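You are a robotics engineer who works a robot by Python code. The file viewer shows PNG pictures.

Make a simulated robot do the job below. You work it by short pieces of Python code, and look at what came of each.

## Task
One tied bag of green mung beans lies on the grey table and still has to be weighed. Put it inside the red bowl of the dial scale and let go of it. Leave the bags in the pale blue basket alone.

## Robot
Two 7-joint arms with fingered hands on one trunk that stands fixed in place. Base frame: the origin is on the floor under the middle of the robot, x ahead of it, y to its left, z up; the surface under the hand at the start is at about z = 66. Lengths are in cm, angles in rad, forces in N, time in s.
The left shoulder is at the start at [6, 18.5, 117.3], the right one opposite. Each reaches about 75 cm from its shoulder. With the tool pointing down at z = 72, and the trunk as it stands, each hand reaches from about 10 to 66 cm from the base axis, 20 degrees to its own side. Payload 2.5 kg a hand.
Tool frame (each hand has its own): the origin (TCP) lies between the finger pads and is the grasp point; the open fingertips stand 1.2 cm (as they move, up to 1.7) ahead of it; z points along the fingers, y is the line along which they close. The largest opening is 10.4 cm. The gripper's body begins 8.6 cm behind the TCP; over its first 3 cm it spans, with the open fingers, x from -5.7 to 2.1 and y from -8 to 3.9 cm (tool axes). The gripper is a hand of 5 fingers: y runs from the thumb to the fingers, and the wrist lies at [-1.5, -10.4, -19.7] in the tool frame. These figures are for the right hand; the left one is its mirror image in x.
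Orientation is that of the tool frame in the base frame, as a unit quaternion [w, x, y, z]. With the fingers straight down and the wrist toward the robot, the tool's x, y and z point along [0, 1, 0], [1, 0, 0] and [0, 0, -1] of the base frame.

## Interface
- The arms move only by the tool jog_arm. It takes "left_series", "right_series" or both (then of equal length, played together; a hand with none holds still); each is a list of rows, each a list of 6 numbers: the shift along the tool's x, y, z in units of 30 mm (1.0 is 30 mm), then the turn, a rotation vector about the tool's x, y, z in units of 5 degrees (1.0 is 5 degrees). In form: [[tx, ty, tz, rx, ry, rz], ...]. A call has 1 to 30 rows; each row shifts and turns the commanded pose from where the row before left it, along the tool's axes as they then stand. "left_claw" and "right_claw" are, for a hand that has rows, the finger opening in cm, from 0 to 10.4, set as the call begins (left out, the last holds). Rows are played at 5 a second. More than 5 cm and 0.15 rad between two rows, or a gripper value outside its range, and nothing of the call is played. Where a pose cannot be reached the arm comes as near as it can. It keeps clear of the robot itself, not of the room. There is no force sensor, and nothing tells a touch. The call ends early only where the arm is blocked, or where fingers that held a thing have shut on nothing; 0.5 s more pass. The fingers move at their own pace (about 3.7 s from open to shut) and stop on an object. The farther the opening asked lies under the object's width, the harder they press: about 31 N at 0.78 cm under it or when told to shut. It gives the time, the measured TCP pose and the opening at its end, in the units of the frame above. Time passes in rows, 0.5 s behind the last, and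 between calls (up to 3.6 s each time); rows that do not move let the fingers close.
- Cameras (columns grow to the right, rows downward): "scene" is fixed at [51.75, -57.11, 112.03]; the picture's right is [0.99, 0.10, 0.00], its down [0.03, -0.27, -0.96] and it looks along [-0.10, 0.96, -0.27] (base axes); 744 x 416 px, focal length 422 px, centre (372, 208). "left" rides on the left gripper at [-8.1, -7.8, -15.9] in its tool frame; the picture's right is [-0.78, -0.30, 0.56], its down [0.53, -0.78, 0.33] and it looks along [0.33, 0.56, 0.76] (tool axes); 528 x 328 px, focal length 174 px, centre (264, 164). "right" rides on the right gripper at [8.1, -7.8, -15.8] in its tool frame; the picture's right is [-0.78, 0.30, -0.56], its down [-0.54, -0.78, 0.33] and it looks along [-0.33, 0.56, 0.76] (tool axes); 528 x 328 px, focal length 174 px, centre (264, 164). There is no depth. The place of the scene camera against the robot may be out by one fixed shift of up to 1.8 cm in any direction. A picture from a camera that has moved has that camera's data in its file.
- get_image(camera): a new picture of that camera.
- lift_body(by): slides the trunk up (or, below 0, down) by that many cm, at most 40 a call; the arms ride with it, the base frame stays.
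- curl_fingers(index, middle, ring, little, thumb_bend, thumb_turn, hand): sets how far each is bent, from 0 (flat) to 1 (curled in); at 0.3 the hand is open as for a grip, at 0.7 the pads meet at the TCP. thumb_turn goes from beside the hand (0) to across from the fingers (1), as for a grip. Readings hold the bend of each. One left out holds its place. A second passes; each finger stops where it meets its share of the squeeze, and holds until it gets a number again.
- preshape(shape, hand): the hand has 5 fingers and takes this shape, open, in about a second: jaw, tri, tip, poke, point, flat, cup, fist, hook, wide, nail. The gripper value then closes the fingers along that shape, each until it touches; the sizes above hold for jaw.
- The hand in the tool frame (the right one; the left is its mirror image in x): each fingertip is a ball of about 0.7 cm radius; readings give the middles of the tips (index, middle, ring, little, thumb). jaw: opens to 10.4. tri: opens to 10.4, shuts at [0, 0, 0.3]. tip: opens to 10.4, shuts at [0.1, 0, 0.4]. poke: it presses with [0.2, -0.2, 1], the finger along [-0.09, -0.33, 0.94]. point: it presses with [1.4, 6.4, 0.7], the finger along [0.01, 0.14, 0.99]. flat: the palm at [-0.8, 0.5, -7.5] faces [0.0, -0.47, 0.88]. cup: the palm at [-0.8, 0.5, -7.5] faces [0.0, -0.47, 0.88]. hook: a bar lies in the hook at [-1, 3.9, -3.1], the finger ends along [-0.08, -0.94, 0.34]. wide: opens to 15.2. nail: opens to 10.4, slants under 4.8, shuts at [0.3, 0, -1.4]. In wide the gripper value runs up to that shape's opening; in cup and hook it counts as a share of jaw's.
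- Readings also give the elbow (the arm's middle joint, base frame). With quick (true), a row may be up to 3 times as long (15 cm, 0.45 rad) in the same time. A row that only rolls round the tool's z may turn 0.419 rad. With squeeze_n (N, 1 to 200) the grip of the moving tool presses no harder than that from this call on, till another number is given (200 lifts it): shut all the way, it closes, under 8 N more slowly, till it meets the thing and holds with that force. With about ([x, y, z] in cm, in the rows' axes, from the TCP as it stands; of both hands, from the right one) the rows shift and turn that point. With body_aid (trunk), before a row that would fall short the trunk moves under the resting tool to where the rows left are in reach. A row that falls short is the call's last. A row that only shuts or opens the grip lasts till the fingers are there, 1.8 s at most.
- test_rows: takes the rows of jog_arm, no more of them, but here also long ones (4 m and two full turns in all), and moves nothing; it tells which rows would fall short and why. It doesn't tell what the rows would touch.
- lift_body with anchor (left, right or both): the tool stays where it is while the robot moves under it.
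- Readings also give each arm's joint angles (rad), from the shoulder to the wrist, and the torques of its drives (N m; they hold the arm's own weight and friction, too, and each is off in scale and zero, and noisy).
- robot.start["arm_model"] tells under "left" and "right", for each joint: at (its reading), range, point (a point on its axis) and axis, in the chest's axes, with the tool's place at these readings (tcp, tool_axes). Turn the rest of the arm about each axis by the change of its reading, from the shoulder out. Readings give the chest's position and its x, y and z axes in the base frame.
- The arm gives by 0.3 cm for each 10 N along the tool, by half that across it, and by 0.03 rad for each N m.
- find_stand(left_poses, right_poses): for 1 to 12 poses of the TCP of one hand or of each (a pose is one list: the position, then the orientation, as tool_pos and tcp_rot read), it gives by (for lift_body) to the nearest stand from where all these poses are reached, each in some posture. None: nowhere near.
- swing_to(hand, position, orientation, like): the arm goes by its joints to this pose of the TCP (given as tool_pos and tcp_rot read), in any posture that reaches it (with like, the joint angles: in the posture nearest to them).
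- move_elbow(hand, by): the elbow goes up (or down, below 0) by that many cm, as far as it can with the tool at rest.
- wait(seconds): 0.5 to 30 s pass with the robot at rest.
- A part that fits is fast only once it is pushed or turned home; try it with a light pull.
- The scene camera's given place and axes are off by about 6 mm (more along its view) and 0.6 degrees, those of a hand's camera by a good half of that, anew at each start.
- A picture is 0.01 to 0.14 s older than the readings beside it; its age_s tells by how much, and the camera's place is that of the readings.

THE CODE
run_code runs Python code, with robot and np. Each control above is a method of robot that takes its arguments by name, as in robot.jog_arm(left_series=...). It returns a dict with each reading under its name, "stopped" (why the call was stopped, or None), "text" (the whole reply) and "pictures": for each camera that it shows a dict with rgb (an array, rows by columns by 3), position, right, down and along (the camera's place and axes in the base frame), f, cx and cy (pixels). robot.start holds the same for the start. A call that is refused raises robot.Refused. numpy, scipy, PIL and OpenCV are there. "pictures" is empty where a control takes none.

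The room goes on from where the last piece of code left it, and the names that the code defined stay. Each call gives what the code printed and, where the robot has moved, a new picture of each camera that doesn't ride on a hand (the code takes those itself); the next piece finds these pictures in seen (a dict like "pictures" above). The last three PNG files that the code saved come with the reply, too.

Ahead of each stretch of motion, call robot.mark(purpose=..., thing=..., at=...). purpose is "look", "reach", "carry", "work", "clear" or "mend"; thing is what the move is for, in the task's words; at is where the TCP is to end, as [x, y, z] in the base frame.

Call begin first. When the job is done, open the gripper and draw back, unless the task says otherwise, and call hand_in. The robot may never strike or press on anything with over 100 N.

Request:
begin()

```text
The code runs in /workdir/runs/start0.
time_s: 0.0
left_tool_pos: [27.03, 36.95, 110.65]
left_tcp_rot: [0.0, 0.706, 0.708, 0.001]
left_opening: 10.38
left_shape: jaw
left_bend: [0.3, 0.3, 0.3, 0.3, 0.3, 0.97]
left_fingertips: [[-0.6, 5.82, 0.26], [1.08, 5.9, 0.39], [2.8, 6.04, 0.04], [4.37, 5.69, -1.89], [-0.03, -5.88, 0.28]]
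left_joint angles: [1.283, 2.21, -0.817, 2.267, 1.925, -1.204, 0.197]
left_joint torques: [-0.04, 2.42, 3.59, -2.57, -0.1, 0.97, 0.02]
left_elbow: [-7.97, 40.99, 123.01]
right_tool_pos: [37.76, 6.1, 112.22]
right_tcp_rot: [-0.001, 0.707, 0.707, -0.001]
right_opening: 10.37
right_shape: jaw
right_bend: [0.3, 0.3, 0.3, 0.3, 0.3, 0.97]
right_fingertips: [[0.6, 5.8, 0.27], [-1.11, 5.97, 0.44], [-2.86, 5.86, 0.0], [-4.37, 5.77, -1.84], [0.0, -5.95, 0.29]]
right_joint angles: [2.154, 0.171, -1.541, 1.868, -1.625, 1.606, -1.447]
right_joint torques: [6.49, 2.78, 4.58, -2.17, -0.71, 0.05, -0.09]
right_elbow: [28.73, -21.06, 132.14]
trunk travel left (down, up): [-72.8, 12.2]
chest position: [0.24, 0.24, 117.29]
chest axes: [[1.0, 0.0, -0.002], [0.0, 1.0, -0.002], [0.002, 0.002, 1.0]]
at 0 s; pictures: scene
```

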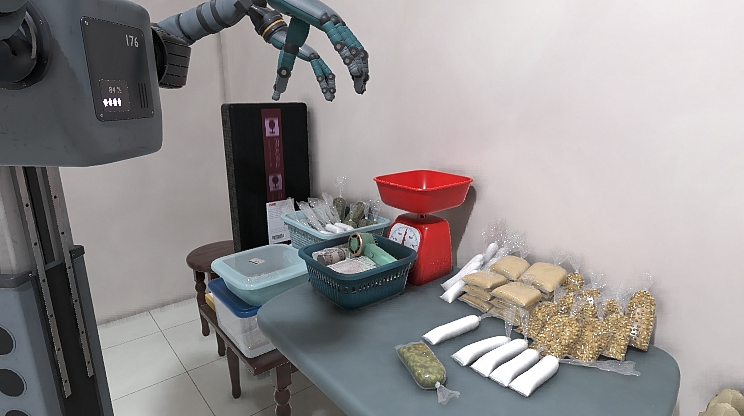

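```python
from PIL import Image
import json
print(robot.start.keys())
print(json.dumps(robot.start['arm_model'],default=str))
P={}
for c in ['scene','left','right']:
    r=robot.get_image(camera=c)
    p=r['pictures'][c]; P[c]=p
    print(c,{k:v for k,v in p.items() if k!='rgb'})
    im=Image.fromarray(p['rgb']); im=im.resize((im.width*2,im.height*2),Image.LANCZOS); im.save(c+'.png')
```

```text
dict_keys(['stopped', 'text', 'time_s', 'left_tool_pos', 'left_tcp_rot', 'left_opening', 'left_shape', 'left_bend', 'left_fingertips', 'left_joint angles', 'left_joint torques', 'left_elbow', 'right_tool_pos', 'right_tcp_rot', 'right_opening', 'right_shape', 'right_bend', 'right_fingertips', 'right_joint angles', 'right_joint torques', 'right_elbow', 'trunk travel left (down, up)', 'chest position', 'chest axes', 'pictures', 'arm_model'])
{"left": {"at": [1.28369, 2.20941, -0.81751, 2.26806, 1.9251, -1.20498, 0.19757], "range": [[-1.15192, 2.96706], [-0.40143, 2.56563], [-2.56563, 2.56563], [0.03491, 2.51327], [-2.86234, 2.86234], [-2.00713, 2.00713], [-3.00197, 3.00197]], "point": [[5.76, 12.24, 0.03], [5.76, 18.26, 0.05], [1.13, 24.76, 1.42], [-8.17, 40.8, 5.6], [-0.36, 41.09, 8.69], [16.03, 37.93, 13.35], [19.36, 37.95, 8.97]], "axis": [[0.0, -1.0, -0.002], [0.2813, -0.002, 0.9596], [0.572, -0.8026, -0.1693], [0.3219, 0.4095, -0.8537], [-0.9457, 0.1827, -0.2689], [-0.1547, -0.9804, -0.1221], [-0.6052, -0.0036, 0.796]], "slides": [false, false, false, false, false, false, false], "tcp": [26.57, 36.51, -6.33], "tool_axes": [[-0.0015, 1.0, 0.0034], [1.0, 0.0015, 0.0043], [0.0043, 0.0034, -1.0]]}, "right": {"at": [2.15443, 0.17017, -1.54147, 1.8668, -1.62508, 1.60553, -1.44618], "range": [[-1.15192, 2.96706], [-0.40143, 2.56563], [-2.56563, 2.56563], [0.03491, 2.51327], [-2.86234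, 2.86234], [-2.00713, 2.00713], [-3.00197, 3.00197]], "point": [[5.76, -12.72, -0.02], [5.76, -18.74, -0.03], [12.42, -20.12, 4.38], [28.19, -21.37, 14.91], [28.85, -13.03, 15.66], [26.77, 4.17, 14.9], [30.1, 4.18, 10.51]], "axis": [[0.0, -1.0, -0.002], [0.5527, 0.0017, -0.8334], [0.8213, -0.1705, 0.5444], [-0.5566, -0.0305, 0.8302], [-0.12, 0.9918, -0.044], [-0.7907, -0.1223, -0.5999], [0.6041, 0.0028, -0.7969]], "slides": [false, false, false, false, false, false, false], "tcp": [37.28, 5.73, -4.79], "tool_axes": [[0.0, 1.0, 0.0035], [1.0, 0.0, 0.0029], [0.0029, 0.0035, -1.0]]}}
scene {'position': array([ 51.75, -57.11, 112.03]), 'right': array([0.9948, 0.1017, 0.    ]), 'down': array([ 0.0276, -0.2704, -0.9624]), 'along': array([-0.0978,  0.9574, -0.2718]), 'f': 422.0, 'cx': 372.0, 'cy': 208.0, 'age_s': 0.083}
left {'position': array([ 19.09,  28.79, 126.46]), 'right': array([-0.2951, -0.7764, -0.5569]), 'down': array([-0.7766,  0.5344, -0.3335]), 'along': array([ 0.5565,  0.334 , -0.7607]), 'f': 174.3, 'cx': 264.0, 'cy': 164.0, 'age_s': 0.094}
right {'position': array([ 29.83,  14.43, 128.13]), 'right': array([ 0.2963, -0.7764,  0.5562]), 'down': array([-0.7774, -0.5344, -0.3318]), 'along': array([ 0.5549, -0.3341, -0.7618]), 'f': 174.3, 'cx': 264.0, 'cy': 164.0, 'age_s': 0.085}
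at 0 s; pictures: scene.png, left.png, right.png
```

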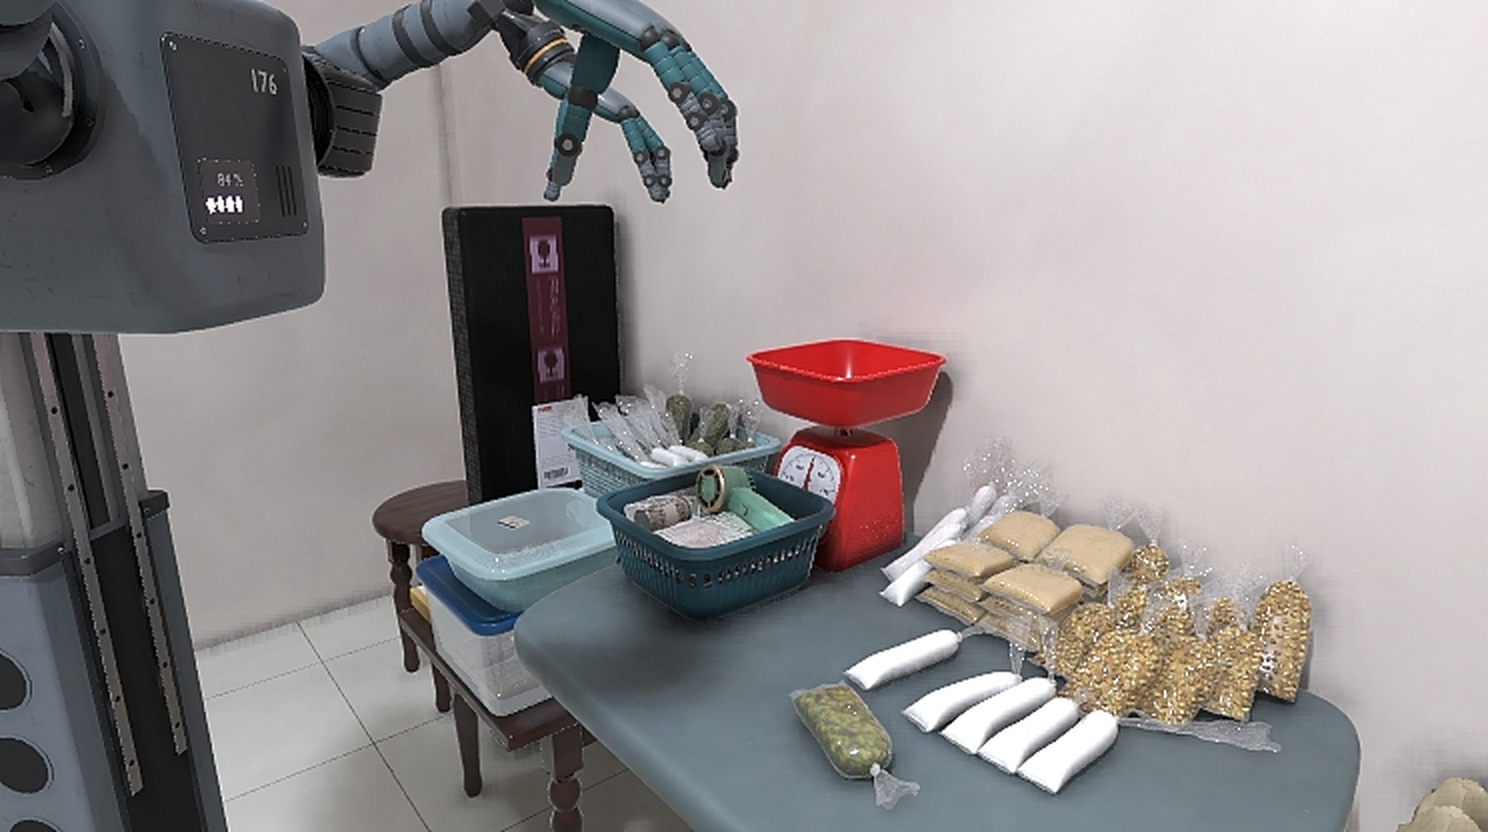

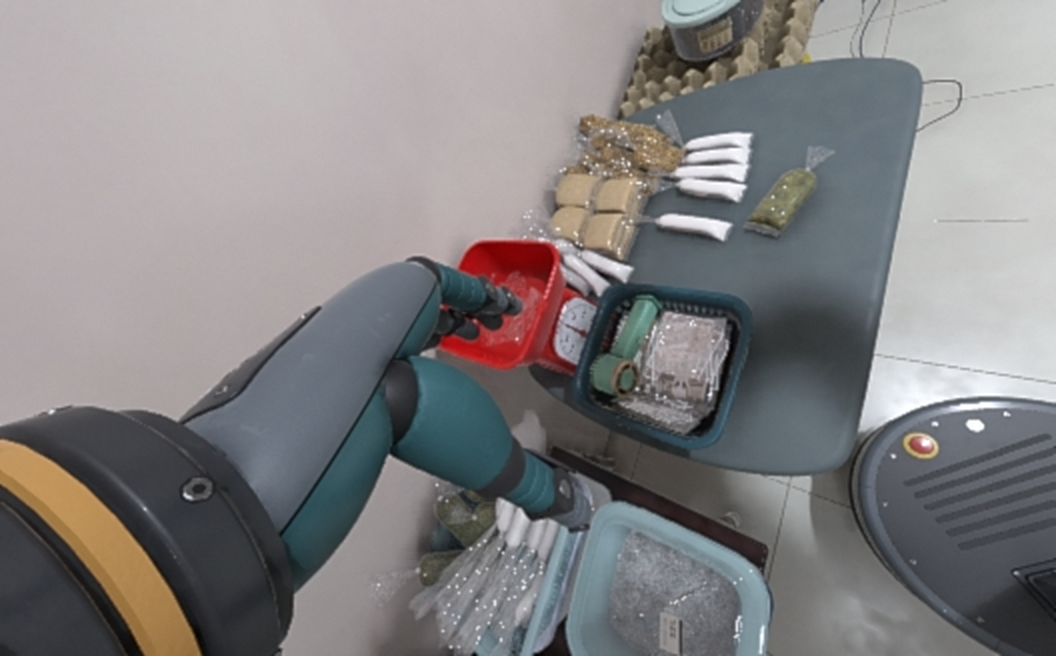

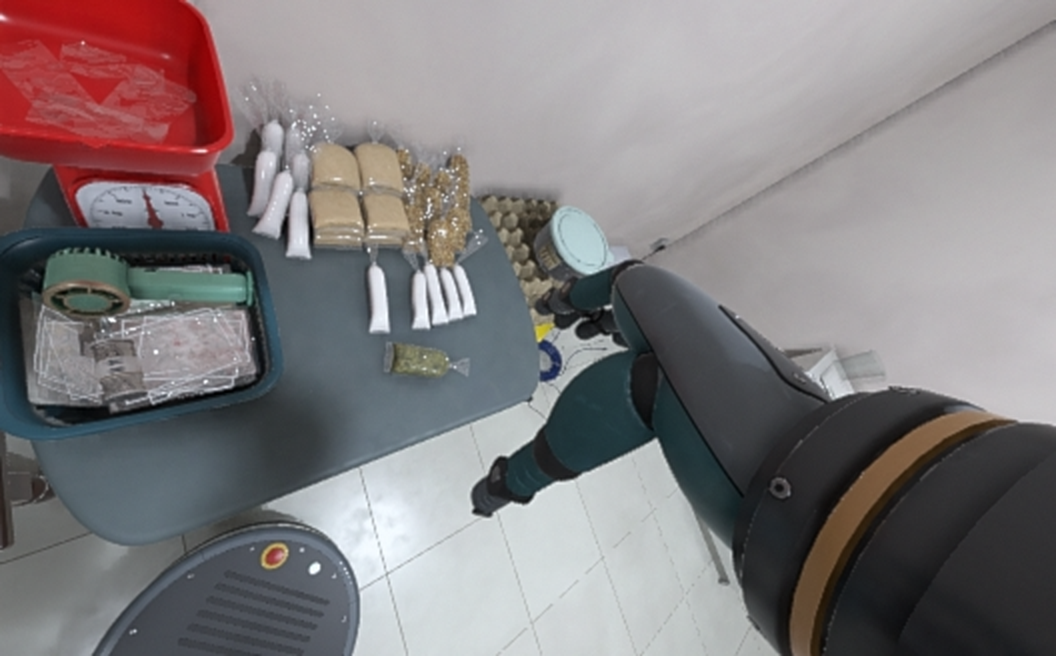

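```python
from PIL import ImageDraw
def crop(p,box,s,name,step=10):
    im=Image.fromarray(p['rgb']).crop(box); im=im.resize((im.width*s,im.height*s),Image.BICUBIC)
    d=ImageDraw.Draw(im)
    for x in range((box[0]//step+1)*step,box[2],step):
        X=(x+.5-box[0])*s; d.line([X,0,X,8],fill='yellow'); d.text((X+2,8),str(x),fill='yellow')
    for y in range((box[1]//step+1)*step,box[3],step):
        Y=(y+.5-box[1])*s; d.line([0,Y,8,Y],fill='yellow'); d.text((10,Y-5),str(y),fill='yellow')
    im.save(name); return im
crop(P['scene'],(380,305,520,415),8,'a.png')
crop(P['left'],(325,55,435,135),10,'b.png')
crop(P['right'],(170,125,260,200),12,'c.png')
```

```text
at 0 s; pictures: a.png, b.png, c.png
```

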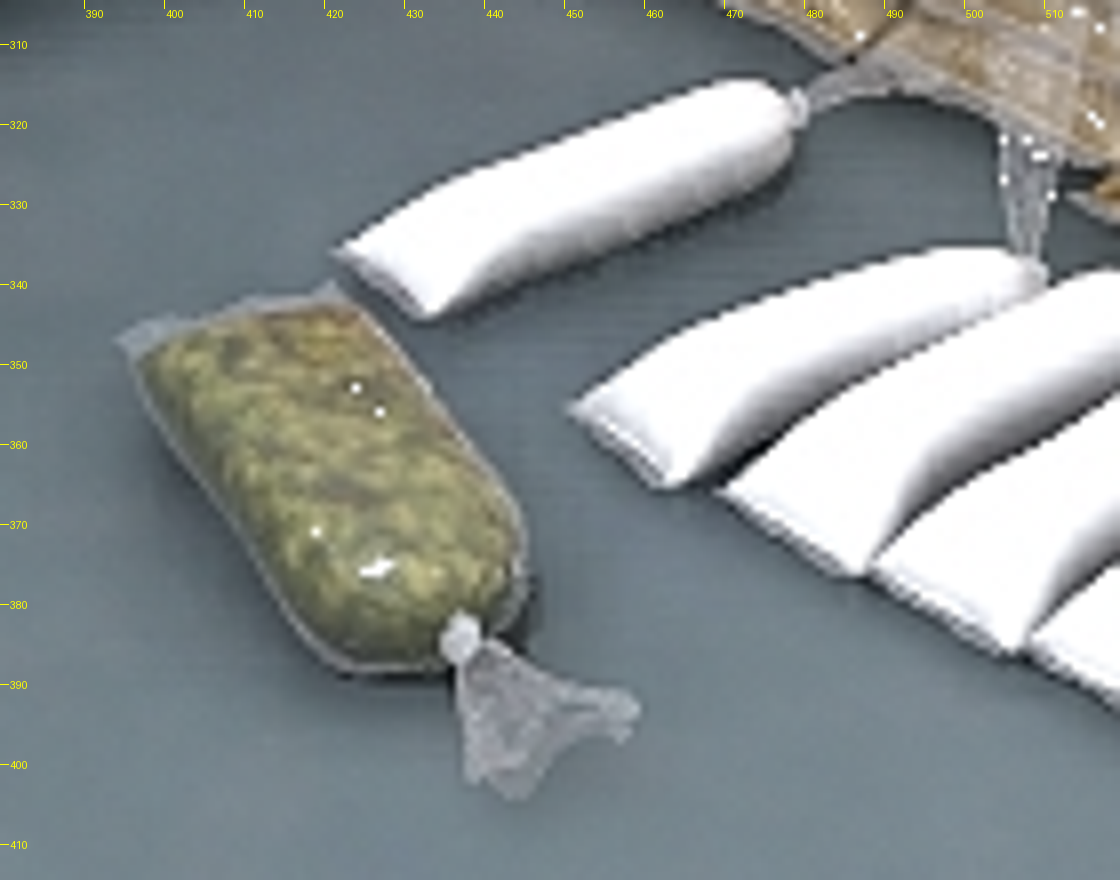

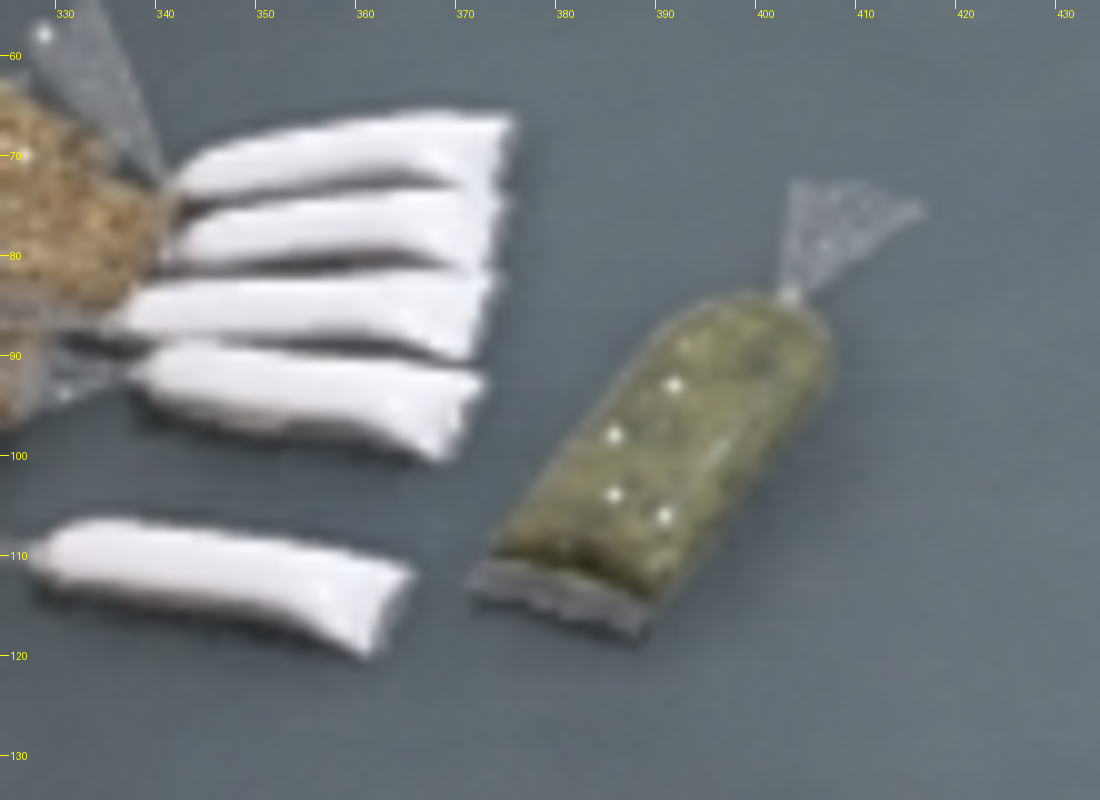

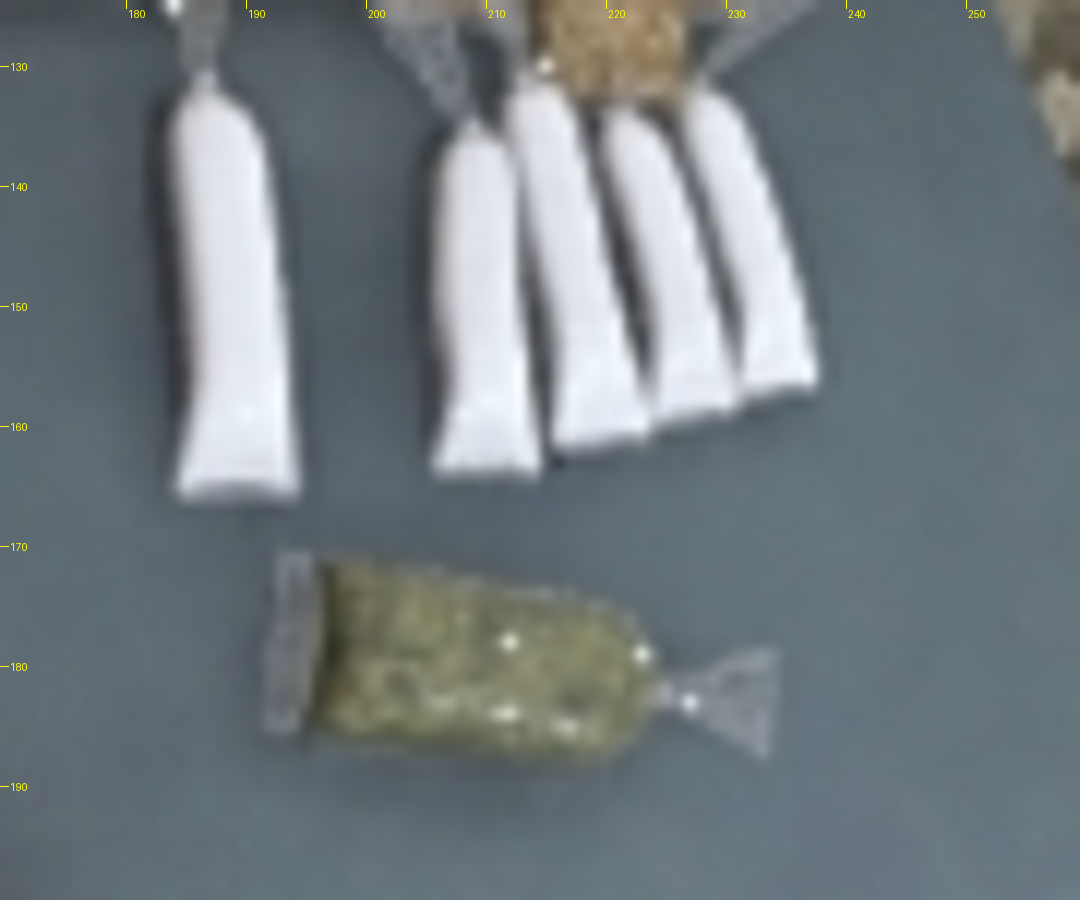

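```python
np.set_printoptions(precision=2,suppress=True)
def ray(p,uv):
    d=np.array(p['along'])+np.array(p['right'])*(uv[0]-p['cx'])/p['f']+np.array(p['down'])*(uv[1]-p['cy'])/p['f']
    return np.array(p['position']),d/np.linalg.norm(d)
def proj(p,X):
    v=np.array(X)-p['position']; z=v@p['along']
    return np.array([p['cx']+p['f']*(v@p['right'])/z,p['cy']+p['f']*(v@p['down'])/z]).T
def tri(obs):
    A=np.zeros((3,3));b=np.zeros(3)
    for p,uv in obs:
        o,d=ray(p,uv);M=np.eye(3)-np.outer(d,d);A+=M;b+=M@o
    X=np.linalg.solve(A,b)
    return X,[ (proj(p,X)-np.array(uv)).round(1) for p,uv in obs]
def onz(p,uv,z):
    o,d=ray(p,uv);return o+d*(z-o[2])/d[2]
F={'knot':[(437,384),(403.4,84),(224.7,182.3)],
'cornerFar':[(421,340),(371,114),(192.7,170.5)],
'cornerNear':[(394,347),(388.5,118.5),(191.5,185.5)],
'w1a':[(421,336),(361.5,120),(184.2,166)],
'w1b':[(432.5,344.5),(366,112),(194.5,166)],
'w2a':[(450.5,355.5),(369,100.5),(205.5,164)],
'w2b':[(462.5,365.5),(373,92.5),(214.5,164.3)],
'w3b':[(487,376.5),(374,82),(223.7,161)],
'w4b':[(506,386),(375,74),(231,159)],
'w1knot':[(479,318),(328,110.5),(186.5,131.3)],
'w2knot':[(508.5,338.5),(338.5,92),(209,134.7)]}
for k,v in F.items():
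    print(k,*tri(list(zip([P['scene'],P['left'],P['right']],v))),'| LR',tri(list(zip([P['left'],P['right']],v[1:])))[0])
crop(P['scene'],(360,155,490,295),7,'a.png')
crop(P['left'],(205,105,315,200),9,'b.png')
crop(P['right'],(0,0,140,125),8,'c.png')
```

```text
knot [56.39 -0.24 67.86] [array([ 1.5, -1.7]), array([-1. ,  1.9]), array([1.4, 0.8])] | LR [54.62  1.1  71.48]
cornerFar [54.02 11.83 67.61] [array([ 1.2, -1. ]), array([-0.9,  0.7]), array([0.7, 1.2])] | LR [53.35 12.12 69.26]
cornerNear [49.23  9.4  67.48] [array([ 1.6, -1.2]), array([-1.2,  1. ]), array([0.9, 1.5])] | LR [48.51  9.87 69.62]
w1a [54.29 14.89 66.68] [array([ 2.3, -1.7]), array([-0.3,  1.2]), array([0.8, 1.3])] | LR [53.45 15.2  68.97]
w1b [56.23 12.14 66.65] [array([ 1.6, -1.2]), array([-0.6,  0.8]), array([0.6, 1.1])] | LR [55.5  12.45 68.41]
w2a [59.27  9.13 66.7 ] [array([ 1.5, -1.7]), array([-0.6,  1.5]), array([1.2, 0.9])] | LR [57.62  9.83 69.94]
w2b [61.1   6.39 66.74] [array([ 1.6, -1.6]), array([-0.3,  1.3]), array([0.9, 0.6])] | LR [59.7   7.07 69.41]
w3b [64.65  3.83 66.73] [array([ 0.8, -1.4]), array([-0.6,  1.6]), array([1.3, 0.4])] | LR [62.41  4.88 70.31]
w4b [67.27  1.67 66.81] [array([ 0.8, -1.4]), array([-0.4,  1.6]), array([1.2, 0.3])] | LR [64.92  2.84 70.34]
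w1knot [65.89 21.19 67.51] [array([ 1.5, -1.3]), array([-0.5,  0.6]), array([0.4, 1.3])] | LR [65.15 21.24 68.92]
w2knot [70.25 14.13 67.59] [array([ 1.4, -1.4]), array([-0.4,  0.8]), array([0.5, 0.9])] | LR [69.11 14.38 69.37]
at 0 s; pictures: a.png, b.png, c.png
```

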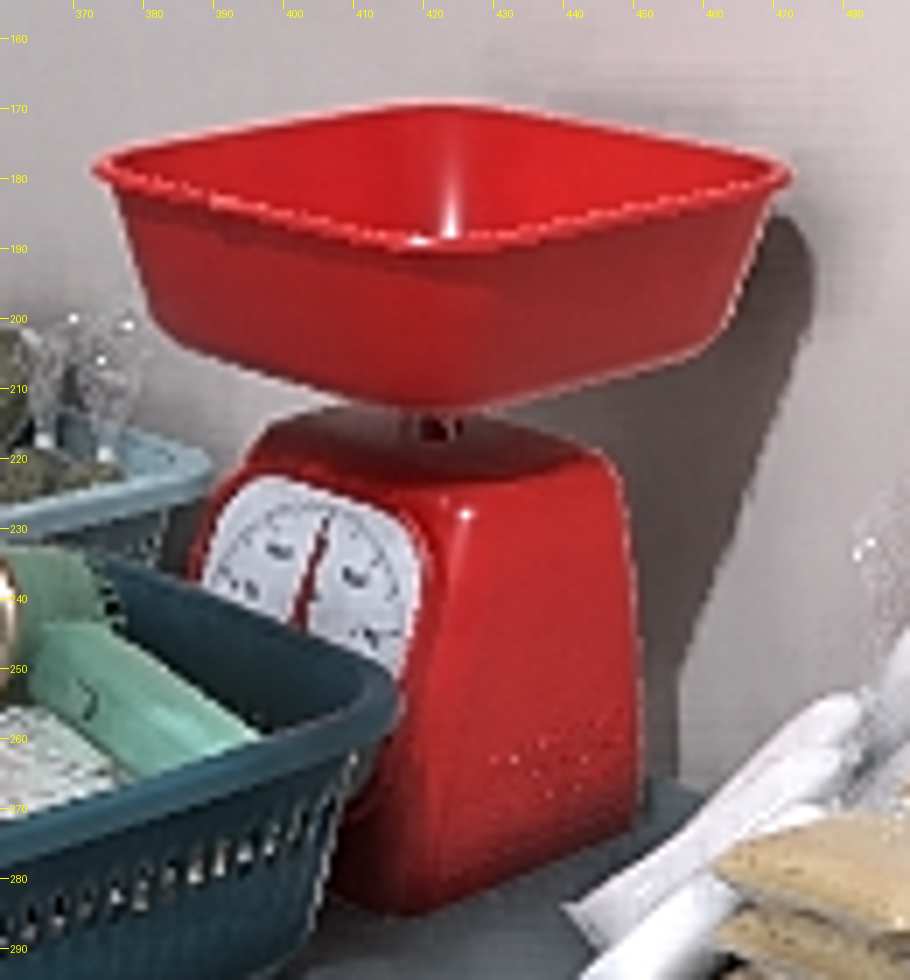

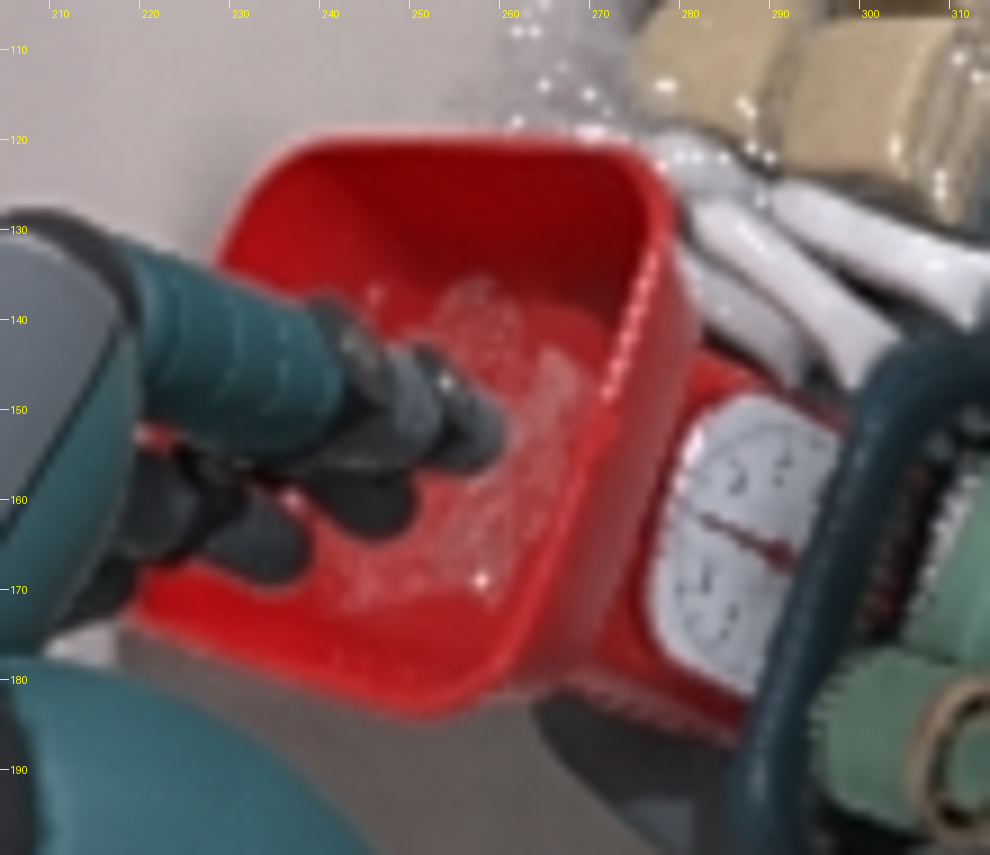

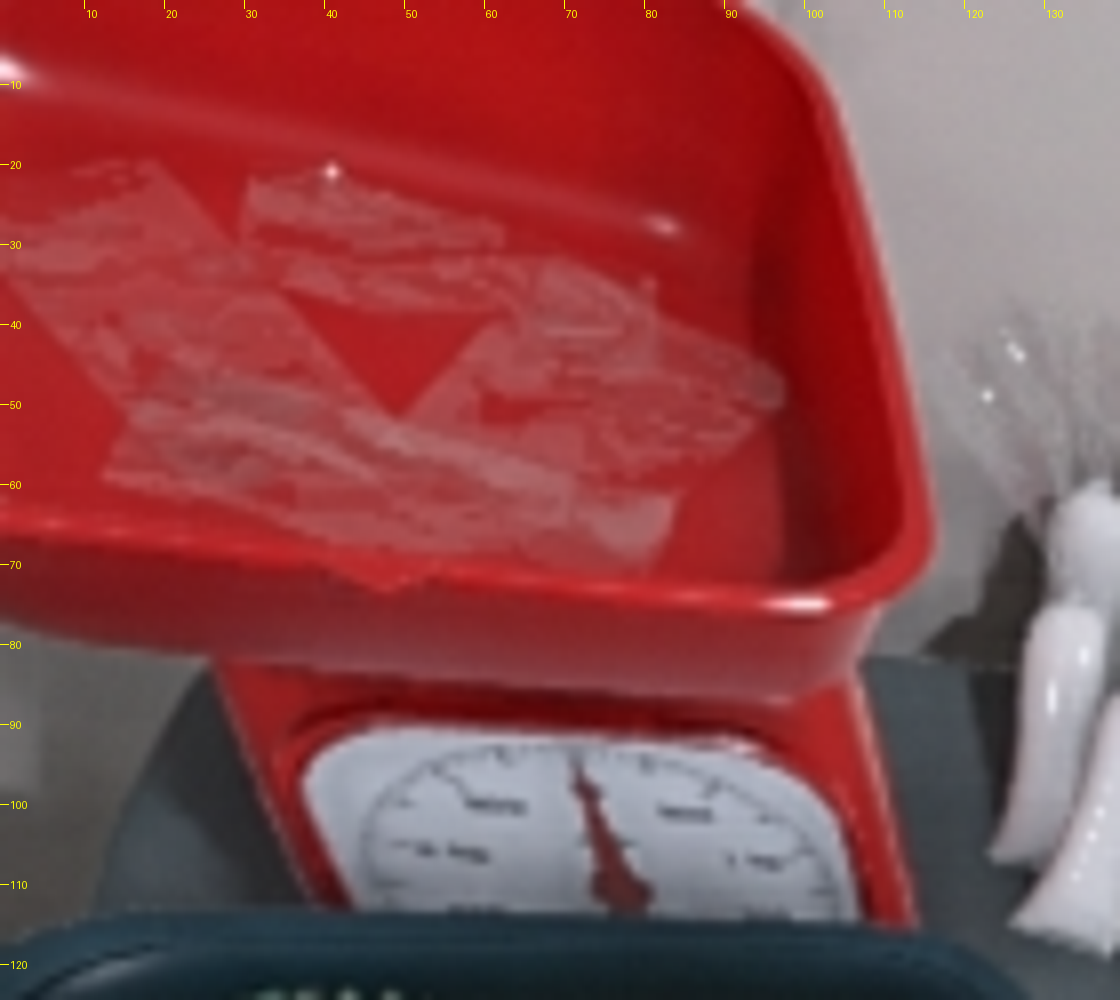

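```python
from scipy.optimize import least_squares
import cv2
rim={'scene':[(373,178.5),(382,174.5),(400,171.5),(422,169.5),(445,171.8),(465,175.5),(472.5,179.5),(460,183),(440,187),(422,189.7),(400,186),(382,182)],
'left':[(228.5,133),(233,124),(239,119.7),(255,119.7),(272,120.3),(277.5,124),(279,130),(274.5,146),(269,162),(263,177),(258,182.5),(251,184.5),(235,179.5),(220,174)],
'right':[(93,0),(101,7),(105,17),(111,40),(116,62),(115,70),(109,74.5),(100,76.5),(70,73.5),(30,69),(0,66)]}
def sdf(q,a,b,r):
    d=np.abs(q)-np.array([a-r,b-r]); return np.linalg.norm(np.maximum(d,0))+min(max(d[0],d[1]),0)-r
def outline(x,n=400):
    cx,cy,z,th,a,b,r=x;pts=[]
    for k,(sx,sy) in enumerate([(1,1),(-1,1),(-1,-1),(1,-1)]):
        for t in np.linspace(k*np.pi/2,(k+1)*np.pi/2,15): pts.append([sx*(a-r)+r*np.cos(t),sy*(b-r)+r*np.sin(t)])
    pts=np.array(pts+[pts[0]]);R=np.array([[np.cos(th),-np.sin(th)],[np.sin(th),np.cos(th)]])
    return np.c_[pts@R.T+[cx,cy],np.full(len(pts),z)]
def dpoly(uv,Q):
    A=Q[:-1];B=Q[1:];t=np.clip(((uv-A)*(B-A)).sum(1)/(((B-A)**2).sum(1)+1e-9),0,1)
    return np.linalg.norm(A+t[:,None]*(B-A)-uv,axis=1).min()
def res(x):
    O=outline(x);out=[]
    for c,L in rim.items():
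        Q=proj(P[c],O)
        out+=[dpoly(np.array(uv),Q) for uv in L]
    return out
s=least_squares(res,[54,38,91,-.9,11,9,3]);bowl=s.x;print(bowl,np.degrees(bowl[3]),np.array(res(s.x)))
for z in [84,85,86,87]: print(z,onz(P['scene'],(422,213),z),onz(P['right'],(100,86),z))
def topdown(p,z,xr,yr,s=20):
    xs=np.arange(xr[1],xr[0],-1/s);ys=np.arange(yr[1],yr[0],-1/s)
    X,Y=np.meshgrid(xs,ys,indexing='ij');uv=proj(p,np.c_[X.ravel(),Y.ravel(),np.full(X.size,z)]).reshape(*X.shape,2).astype('float32')
    im=Image.fromarray(cv2.remap(p['rgb'],uv[...,0],uv[...,1],cv2.INTER_CUBIC));d=ImageDraw.Draw(im)
    for x in range(int(xr[0]),int(xr[1])+1):
        for y in range(int(yr[0]),int(yr[1])+1):
            if x%5==0 and y%5==0:
                u=(yr[1]-y)*s;v=(xr[1]-x)*s;d.ellipse([u-2,v-2,u+2,v+2],fill='yellow');d.text((u+3,v),f'{x},{y}',fill='yellow')
    return im
ims=[topdown(P[c],67.5,(40,72),(-10,20),16) for c in P]
Image.fromarray(np.hstack([np.array(i) for i in ims])).save('a.png')
ims=[topdown(P[c],66.3,(15,100),(-25,65),8) for c in ['left','right']]
Image.fromarray(np.hstack([np.array(i) for i in ims])).save('b.png')
```

```text
[ 53.59  42.45  90.53  -0.75   5.72   4.7  -25.16] -42.97629072817886 [ 1.51  4.4   0.91  0.84  0.96  5.05  0.5   1.16  0.67  0.65  2.79  0.88
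 11.19  2.28  1.9   1.26  0.66  1.74  1.58  2.38  2.23  1.29  1.71  7.72
  0.3   0.23  2.46  3.21  4.19  0.84  1.89  1.35  1.12  1.67  1.35  0.42
  0.1 ]
84 [53.77 38.52 84.  ] [54.06 39.11 84.  ]
85 [53.7  35.11 85.  ] [53.51 38.55 85.  ]
86 [53.62 31.7  86.  ] [52.96 37.99 86.  ]
87 [53.55 28.29 87.  ] [52.41 37.43 87.  ]
at 0 s; pictures: a.png, b.png
```

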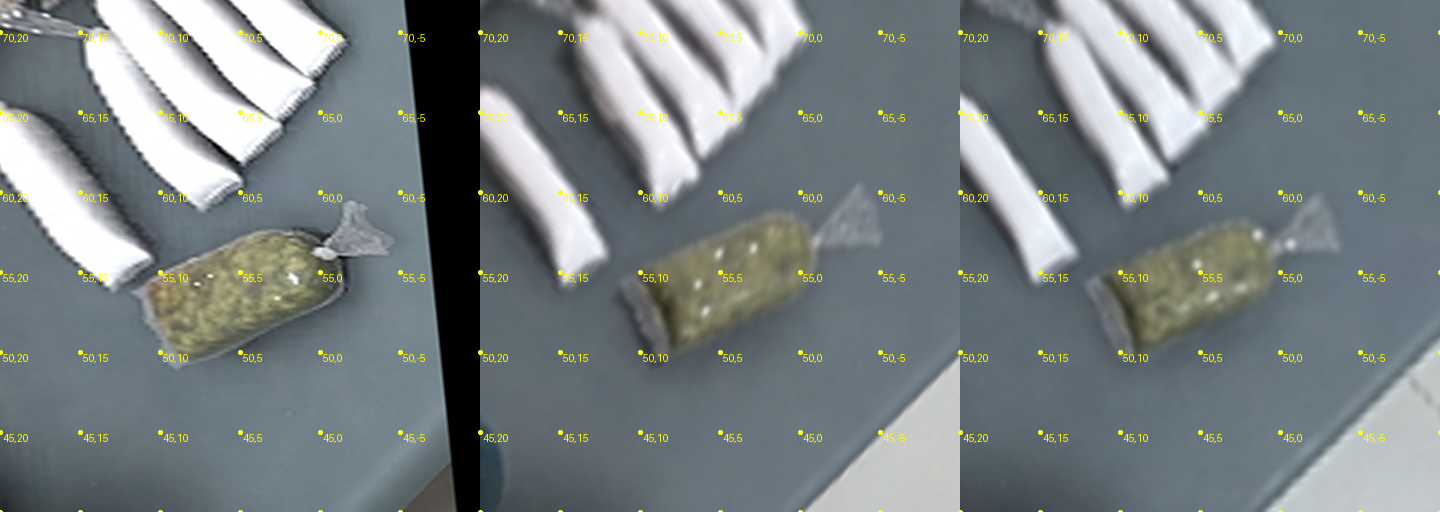

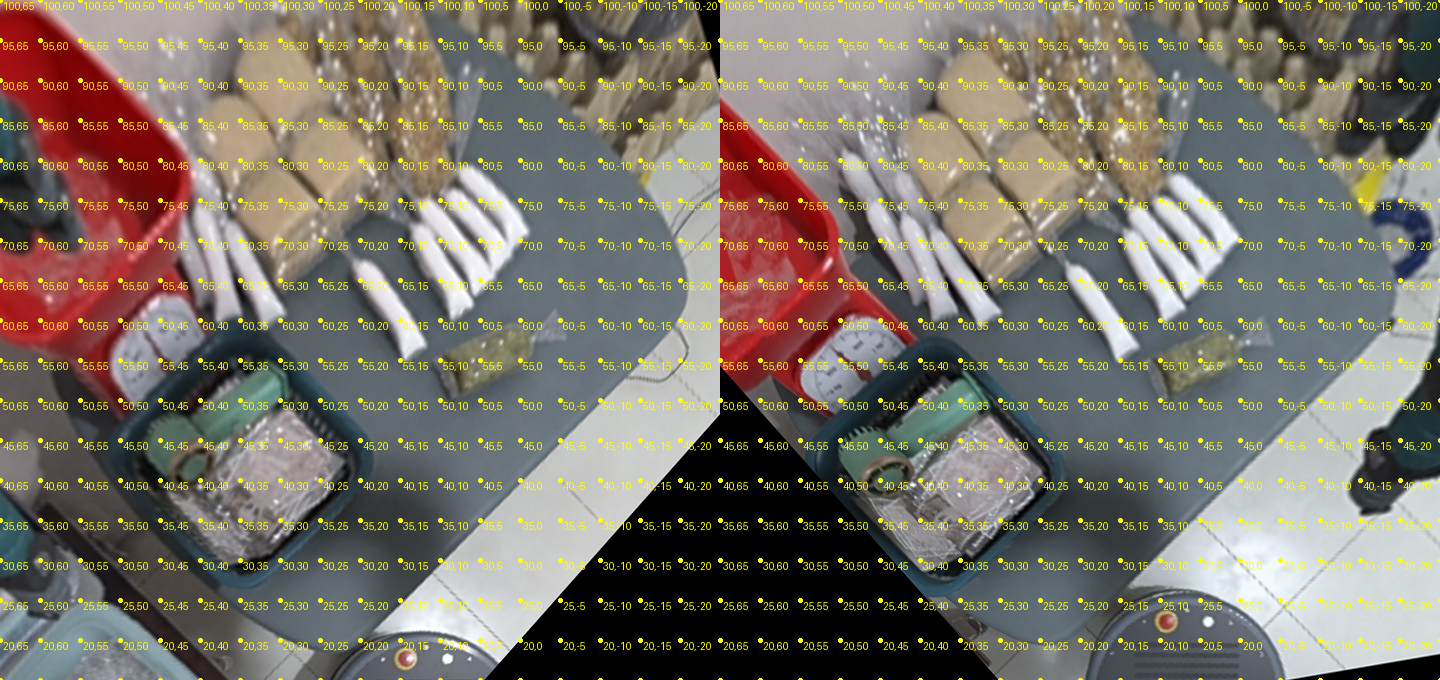

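```python
best=None
for y0 in [42,46,50]:
  for z0 in [89,91]:
    s=least_squares(res,[54,y0,z0,-.8,10,9,3],bounds=([40,30,85,-1.4,6,6,1],[70,60,96,-.2,15,15,5]))
    if best is None or s.cost<best.cost: best=s
bowl=best.x;print(bowl,np.degrees(bowl[3]),np.array(res(bowl)))
ims=[topdown(P[c],bowl[2],(35,75),(28,68),12) for c in ['left','right']]
for im in ims:
    d=ImageDraw.Draw(im);O=outline(bowl);d.line([((68-y)*12,(75-x)*12) for x,y,z in O],fill='cyan')
Image.fromarray(np.hstack([np.array(i) for i in ims])).save('b.png')
from scipy.spatial.transform import Rotation as Rot, Slerp
def Rq(q): return Rot.from_quat([q[1],q[2],q[3],q[0]])
def qR(R): q=R.as_quat(); return [float(q[3]),float(q[0]),float(q[1]),float(q[2])]
R0=Rot.from_matrix(np.array([[0,1,0],[1,0,0],[0,0,-1]]).T)
def ori(yaw,pitch=0,roll=0): return Rot.from_euler('z',yaw,degrees=True)*Rot.from_euler('y',-pitch,degrees=True)*Rot.from_euler('x',roll,degrees=True)*R0
for h in ['left','right']:
    for yaw2 in [24,45]:
        poses=[[54,5,67.5]+qR(ori(24)),[54,5,80]+qR(ori(24)),[bowl[0],bowl[1],98]+qR(ori(yaw2)),[bowl[0],bowl[1],86]+qR(ori(yaw2))]
        poses=[[float(v) for v in p] for p in poses]
        print(h,yaw2,robot.find_stand(**{h+'_poses':poses})['text'])
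```

```text
[54.72 49.16 90.27 -0.78 10.   10.51  3.66] -44.94164266121801 [2.39 0.23 0.29 0.97 0.68 0.57 1.46 0.62 0.84 0.61 1.53 1.98 0.04 0.3
 0.55 0.55 0.24 0.48 0.2  1.21 1.51 1.08 0.41 0.55 0.52 0.77 0.01 0.35
 0.47 0.74 0.28 0.81 1.06 0.57 0.71 1.07 0.96]
left 24 by: None
left 45 by: None
right 24 by: None
right 45 by: None
at 0 s; pictures: scene, b.png
```

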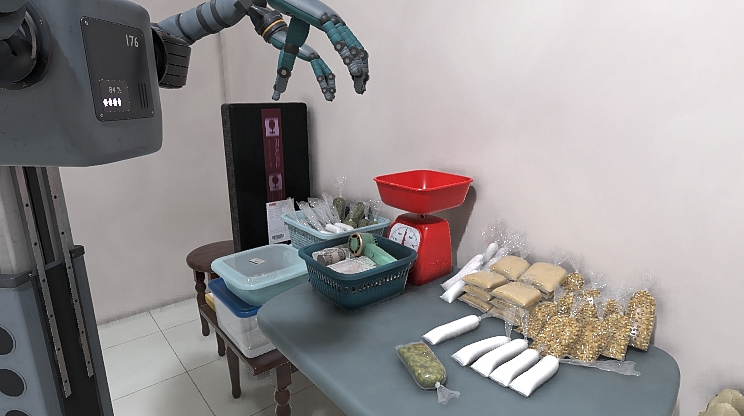

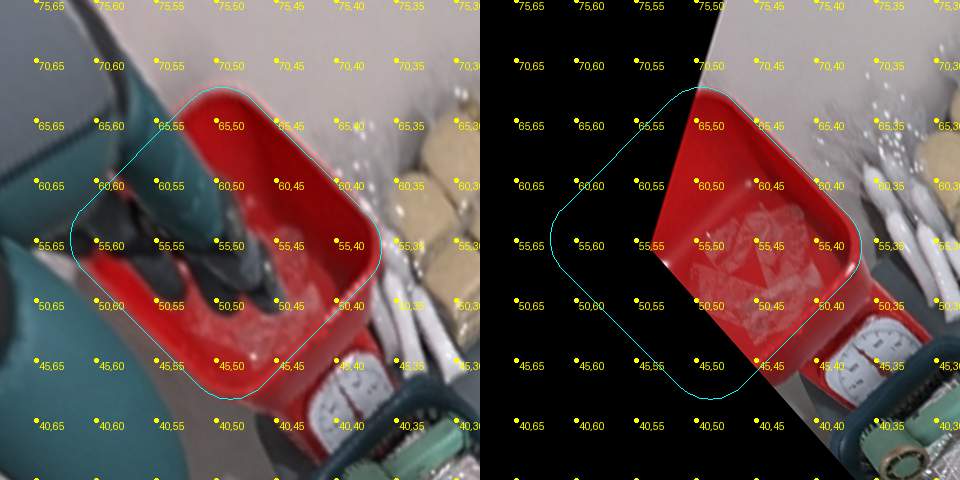

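```python
AM=robot.start['arm_model']
chest=np.array(robot.start['chest position']);CA=np.array(robot.start['chest axes'])
def fk(h,q,dz=0,pts=False):
    m=AM[h];R=np.eye(3);t=np.zeros(3);PP=[]
    for i in range(7):
        p=np.array(m['point'][i]);a=np.array(m['axis'][i]);a=a/np.linalg.norm(a)
        PP.append(R@p+t)
        Ri=Rot.from_rotvec(a*(q[i]-m['at'][i])).as_matrix()
        t=R@(p-Ri@p)+t;R=R@Ri
    W=lambda v: chest+[0,0,dz]+CA.T@v
    pos=W(R@np.array(m['tcp'])+t);Rt=CA.T@R@np.array(m['tool_axes']).T
    if pts: return pos,Rot.from_matrix(Rt),np.array([W(p) for p in PP])
    return pos,Rot.from_matrix(Rt)
def ik(h,pos,R,q0,dz=0,w=0.02):
    rg=np.array(AM[h]['range']);q0=np.clip(q0,rg[:,0]+1e-3,rg[:,1]-1e-3)
    def f(q):
        p,Rr=fk(h,q,dz);return np.r_[p-pos,20*(Rr*R.inv()).as_rotvec(),w*(q-q0)]
    s=least_squares(f,q0,bounds=(rg[:,0],rg[:,1]));return s.x,np.linalg.norm(s.fun[:6])
qL=np.array(robot.start['left_joint angles']);qRr=np.array(robot.start['right_joint angles'])
print(fk('left',qL,pts=True)[::2]);print(fk('right',qRr,pts=True)[::2])
for name,pos,R in [('grasp',[54,5,67.5],ori(24)),('above',[54,5,80],ori(24)),('overbowl',[54.7,49.2,98],ori(45)),('inbowl',[54.7,49.2,86],ori(45)),('overbowl24',[54.7,49.2,98],ori(24)),('inbowl24',[54.7,49.2,86],ori(24))]:
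    print(name,robot.find_stand(left_poses=[pos+qR(R)])['text'])
    for dz in [0,-5,-10]:
        print('  ',dz,*ik('left',np.array(pos),R,qL,dz))
```

```text
(array([ 26.81,  36.78, 110.86]), array([[  6.  ,  12.48, 117.28],
       [  6.  ,  18.5 , 117.29],
       [  1.37,  25.  , 118.66],
       [ -7.93,  41.04, 122.84],
       [ -0.11,  41.35, 125.91],
       [ 16.29,  38.22, 130.55],
       [ 19.62,  38.24, 126.17]]))
(array([ 37.49,   5.93, 112.4 ]), array([[  6.  , -12.48, 117.28],
       [  6.  , -18.5 , 117.29],
       [ 12.67, -19.88, 121.68],
       [ 28.46, -21.12, 132.18],
       [ 29.12, -12.78, 132.91],
       [ 27.03,   4.42, 132.12],
       [ 30.35,   4.42, 127.73]]))
grasp by: -20.0
   0 [ 0.9  -0.01 -1.56  0.65  0.35 -0.95  1.62] 0.00018530284243741202
   -5 [ 0.94  0.12 -1.48  0.98  0.34 -1.16  1.59] 0.0001196036888408526
   -10 [ 1.01  0.2  -1.45  1.18  0.4  -1.32  1.57] 0.00010022962370506236
above by: -30.0
   0 [ 1.06  0.23 -1.44  1.26  0.44 -1.38  1.56] 9.478235038830836e-05
   -5 [ 1.15  0.27 -1.43  1.38  0.52 -1.49  1.55] 8.763077571909834e-05
   -10 [ 1.26  0.29 -1.42  1.45  0.63 -1.58  1.54] 8.317494503489343e-05
overbowl by: 0.0
   0 [ 1.37  1.05 -1.21  1.08  0.93 -1.24  0.84] 7.535652479906827e-05
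   -5 [ 1.5   1.03 -1.21  1.06  0.94 -1.34  0.78] 8.48566194021195e-05
   -10 [ 1.65  0.99 -1.24  0.98  0.95 -1.43  0.7 ] 0.00010181738324907136
inbowl by: -10.0
   0 [ 1.12  0.97 -1.23  0.96  0.87 -0.95  0.95] 7.63581926026194e-05
   -5 [ 1.21  1.03 -1.22  1.04  0.89 -1.08  0.92] 7.164767961660126e-05
   -10 [ 1.32  1.05 -1.21  1.08  0.92 -1.19  0.86] 7.317376597683683e-05
overbowl24 by: 0.0
   0 [ 1.35  1.11 -1.17  1.04  1.17 -1.08  0.36] 7.944771056740064e-05
   -5 [ 1.48  1.09 -1.17  1.01  1.16 -1.2   0.32] 9.348802779354181e-05
   -10 [ 1.63  1.04 -1.19  0.94  1.16 -1.32  0.26] 0.00011660686435964923
inbowl24 by: -10.0
   0 [ 1.1   1.03 -1.21  0.91  1.18 -0.77  0.39] 7.52288683811906e-05
   -5 [ 1.19  1.08 -1.19  1.    1.17 -0.9   0.39] 7.118008617026304e-05
   -10 [ 1.3   1.11 -1.17  1.04  1.17 -1.03  0.37] 7.572602047765878e-05
at 0 s; pictures: scene
```

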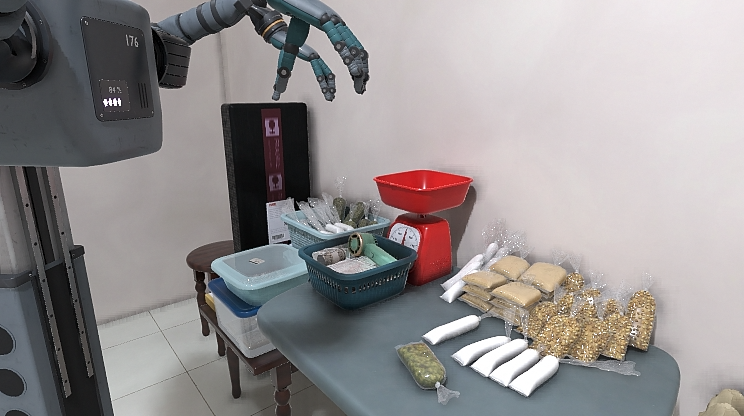

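```python
def rows_from(p0,R0_,poses):
    rows=[];p=np.array(p0,float);R=R0_
    for p1,R1 in poses:
        t=R.inv().apply(np.array(p1)-p)/3;r=np.degrees((R.inv()*R1).as_rotvec())/5
        rows.append([float(v) for v in np.r_[t,r]]);p=np.array(p1,float);R=R1
    return rows
pL=np.array(robot.start['left_tool_pos']);RL=Rq(robot.start['left_tcp_rot'])
pR=np.array(robot.start['right_tool_pos']);RR=Rq(robot.start['right_tcp_rot'])
path=[([38,28,96],ori(8)),([48,14,85],ori(18)),([54,5,77],ori(24)),([54,5,67.5],ori(24)),([54,5,78],ori(24)),([54,22,95],ori(30)),([54.7,49.2,98],ori(45)),([54.7,49.2,86],ori(45))]
print(robot.test_rows(left_series=rows_from(pL,RL,path))['text'])
print(robot.test_rows(right_series=rows_from(pR,RR,path[2:]))['text'])
```

```text
every row is in reach
left fingertips at the last pose, as now bent (base frame): [[59.1, 52.7, 85.8], [58.0, 54.0, 85.7], [56.8, 55.3, 86.1], [55.6, 56.1, 88.0], [50.4, 44.9, 85.9]]
right hand would fall short: row 4, 5, 6 (row 4: the arm would meet the robot's body; short by 2.6 cm and 0.017 rad; no clear posture reaches the last pose from here; with body_aid the robot looks for a place from which the rows are in reach)
right fingertips at the last pose, as now bent (base frame): [[58.3, 53.7, 85.9], [59.6, 52.6, 85.8], [60.8, 51.4, 86.2], [61.7, 50.2, 88.1], [50.4, 45.0, 86.0]]
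at 0 s; pictures: scene
```

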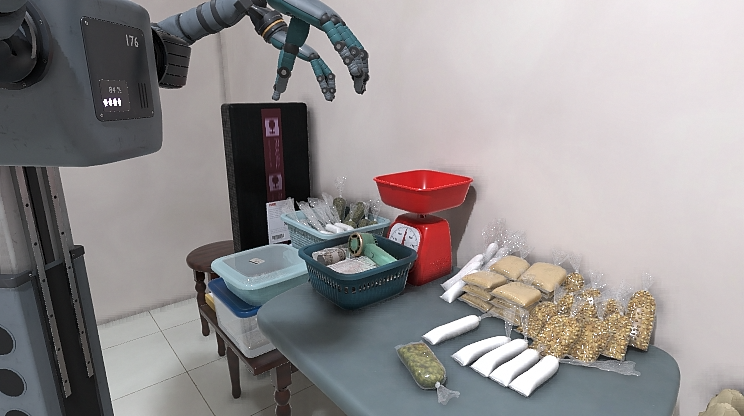

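```python
print('basket corner',tri([(P['scene'],(416,255)),(P['left'],(305,145)),(P['right'],(124,120))]))
print('fan',tri([(P['scene'],(355,244)),(P['left'],(312,188)),(P['right'],(43,147))]))
from scipy.interpolate import CubicSpline, BSpline
def smooth_path(ctrl,yaws,n,ease=(0.25,0.3)):
    C=np.c_[np.array(ctrl,float),yaws];k=min(3,len(C)-1)
    kn=np.r_[[0]*k,np.linspace(0,1,len(C)-k+1),[1]*k];S=BSpline(kn,C,k)
    u=np.linspace(0,1,600);Q=S(u);L=np.r_[0,np.cumsum(np.linalg.norm(np.diff(Q[:,:3],axis=0),axis=1))]
    t=np.linspace(0,1,1001);v=np.minimum(1,np.minimum(t/ease[0],(1-t)/ease[1]));v=np.sin(v*np.pi/2);s=np.cumsum(v);s=(s-s[0])/(s[-1]-s[0])
    ss=np.interp(np.arange(1,n+1)/n,t,s)*L[-1];W=S(np.interp(ss,L,u))
    return [(w[:3],ori(w[3])) for w in W]
def seg(a,b,r,n=8): return [(np.array(a)+(np.array(b)-np.array(a))*t,r) for t in np.linspace(0,1,n)]
def body(h,q):
    p,R,J=fk(h,q,pts=True);sx=1 if h=='right' else -1
    T=lambda v:p+R.apply([sx*v[0],v[1],v[2]])
    S=seg(J[1],J[3],5)+seg(J[3],J[5],4.5)+seg(J[5],J[6],4)+seg(J[6],T([-1.5,0,-9]),4.2)+[(T([8.1,-7.8,-15.8]),3)]
    for x in [.6,-1.1,-2.8,-4.3]: S+=seg(T([x,2,-9]),T([x,6.3,-3]),1.2,4)+seg(T([x,6.3,-3]),T([x,5.9,.4]),1,4)
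    S+=seg(T([0,-3,-9]),T([0,-6,.2]),1.3)
    return np.array([s[0] for s in S]),np.array([s[1] for s in S])
BR=body('right',qRr)
def check(path,q):
    for p,R in path:
        q,e=ik('left',p,R,q);B=body('left',q)
        D=np.linalg.norm(B[0][:,None]-BR[0][None],axis=2)-B[1][:,None]-BR[1][None]
        print(p,'clear',D.min().round(1),'err',round(e,2),q)
    return q
appr=smooth_path([pL,[36,33,99],[48,21,81],[52.5,9,77.5],[54.1,4.7,75.5]],[0,5,16,23,24],19)
qq=check(appr,qL)
rows=rows_from(pL,RL,appr);print(np.linalg.norm(np.array(rows)[:,:3],axis=1)*3)
print(robot.test_rows(left_series=rows)['text'])
```

```text
basket corner (array([53.19, 34.23, 75.43]), [array([ 2.5, -1.2]), array([ 0.3, -0.2]), array([-1.6,  1.8])])
fan (array([38.45, 39.33, 75.78]), [array([ 3. , -1.6]), array([-0.8,  0.7]), array([0.9, 4.3])])
[ 27.4   36.79 110.17] clear 11.9 err 0.0 [ 1.27  2.19 -0.84  2.27  1.9  -1.18  0.21]
[ 28.44  36.3  108.81] clear 11.1 err 0.0 [ 1.24  2.16 -0.87  2.3   1.83 -1.13  0.27]
[ 30.02  35.5  106.72] clear 10.0 err 0.0 [ 1.19  2.11 -0.9   2.33  1.71 -1.07  0.38]
[ 31.95  34.42 104.14] clear 9.4 err 0.0 [ 1.13  2.02 -0.95  2.36  1.55 -1.02  0.54]
[ 34.01  33.11 101.35] clear 9.5 err 0.0 [ 1.08  1.9  -0.99  2.37  1.35 -1.01  0.71]
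[36.03 31.67 98.56] clear 10.4 err 0.0 [ 1.03  1.76 -1.04  2.36  1.16 -1.04  0.87]
[38.01 30.08 95.82] clear 10.8 err 0.0 [ 0.99  1.61 -1.08  2.33  0.99 -1.09  1.01]
[39.93 28.34 93.14] clear 9.4 err 0.0 [ 0.95  1.46 -1.12  2.28  0.84 -1.15  1.11]
[41.8  26.43 90.53] clear 8.9 err 0.0 [ 0.92  1.31 -1.15  2.21  0.72 -1.21  1.19]
[43.61 24.35 88.02] clear 8.9 err 0.0 [ 0.9   1.17 -1.19  2.12  0.62 -1.25  1.26]
[45.36 22.08 85.63] clear 8.6 err 0.0 [ 0.89  1.02 -1.22  2.02  0.54 -1.29  1.31]
[47.06 19.59 83.43] clear 9.2 err 0.0 [ 0.88  0.88 -1.25  1.91  0.47 -1.32  1.36]
[48.69 16.88 81.45] clear 9.2 err 0.0 [ 0.88  0.74 -1.27  1.78  0.41 -1.34  1.4 ]
[50.22 13.98 79.71] clear 8.6 err 0.0 [ 0.89  0.59 -1.29  1.63  0.37 -1.35  1.44]
[51.57 11.08 78.26] clear 8.8 err 0.0 [ 0.89  0.46 -1.31  1.48  0.33 -1.35  1.47]
[52.66  8.47 77.12] clear 9.5 err 0.0 [ 0.9   0.33 -1.32  1.34  0.31 -1.33  1.49]
[53.46  6.42 76.26] clear 10.0 err 0.0 [ 0.91  0.24 -1.33  1.21  0.29 -1.31  1.5 ]
[53.94  5.13 75.7 ] clear 9.7 err 0.0 [ 0.92  0.17 -1.33  1.12  0.29 -1.29  1.51]
[54.1  4.7 75.5] clear 9.6 err 0.0 [ 0.92  0.15 -1.34  1.09  0.28 -1.28  1.51]
[0.62 1.78 2.74 3.41 3.7  3.73 3.73 3.73 3.73 3.73 3.73 3.73 3.73 3.71
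 3.51 3.05 2.36 1.49 0.5 ]
every row is in reach
left fingertips at the last pose, as now bent (base frame): [[59.5, 6.3, 75.3], [58.9, 7.9, 75.2], [58.3, 9.5, 75.6], [57.4, 10.8, 77.5], [48.5, 2.1, 75.4]]
at 0 s; pictures: scene
```

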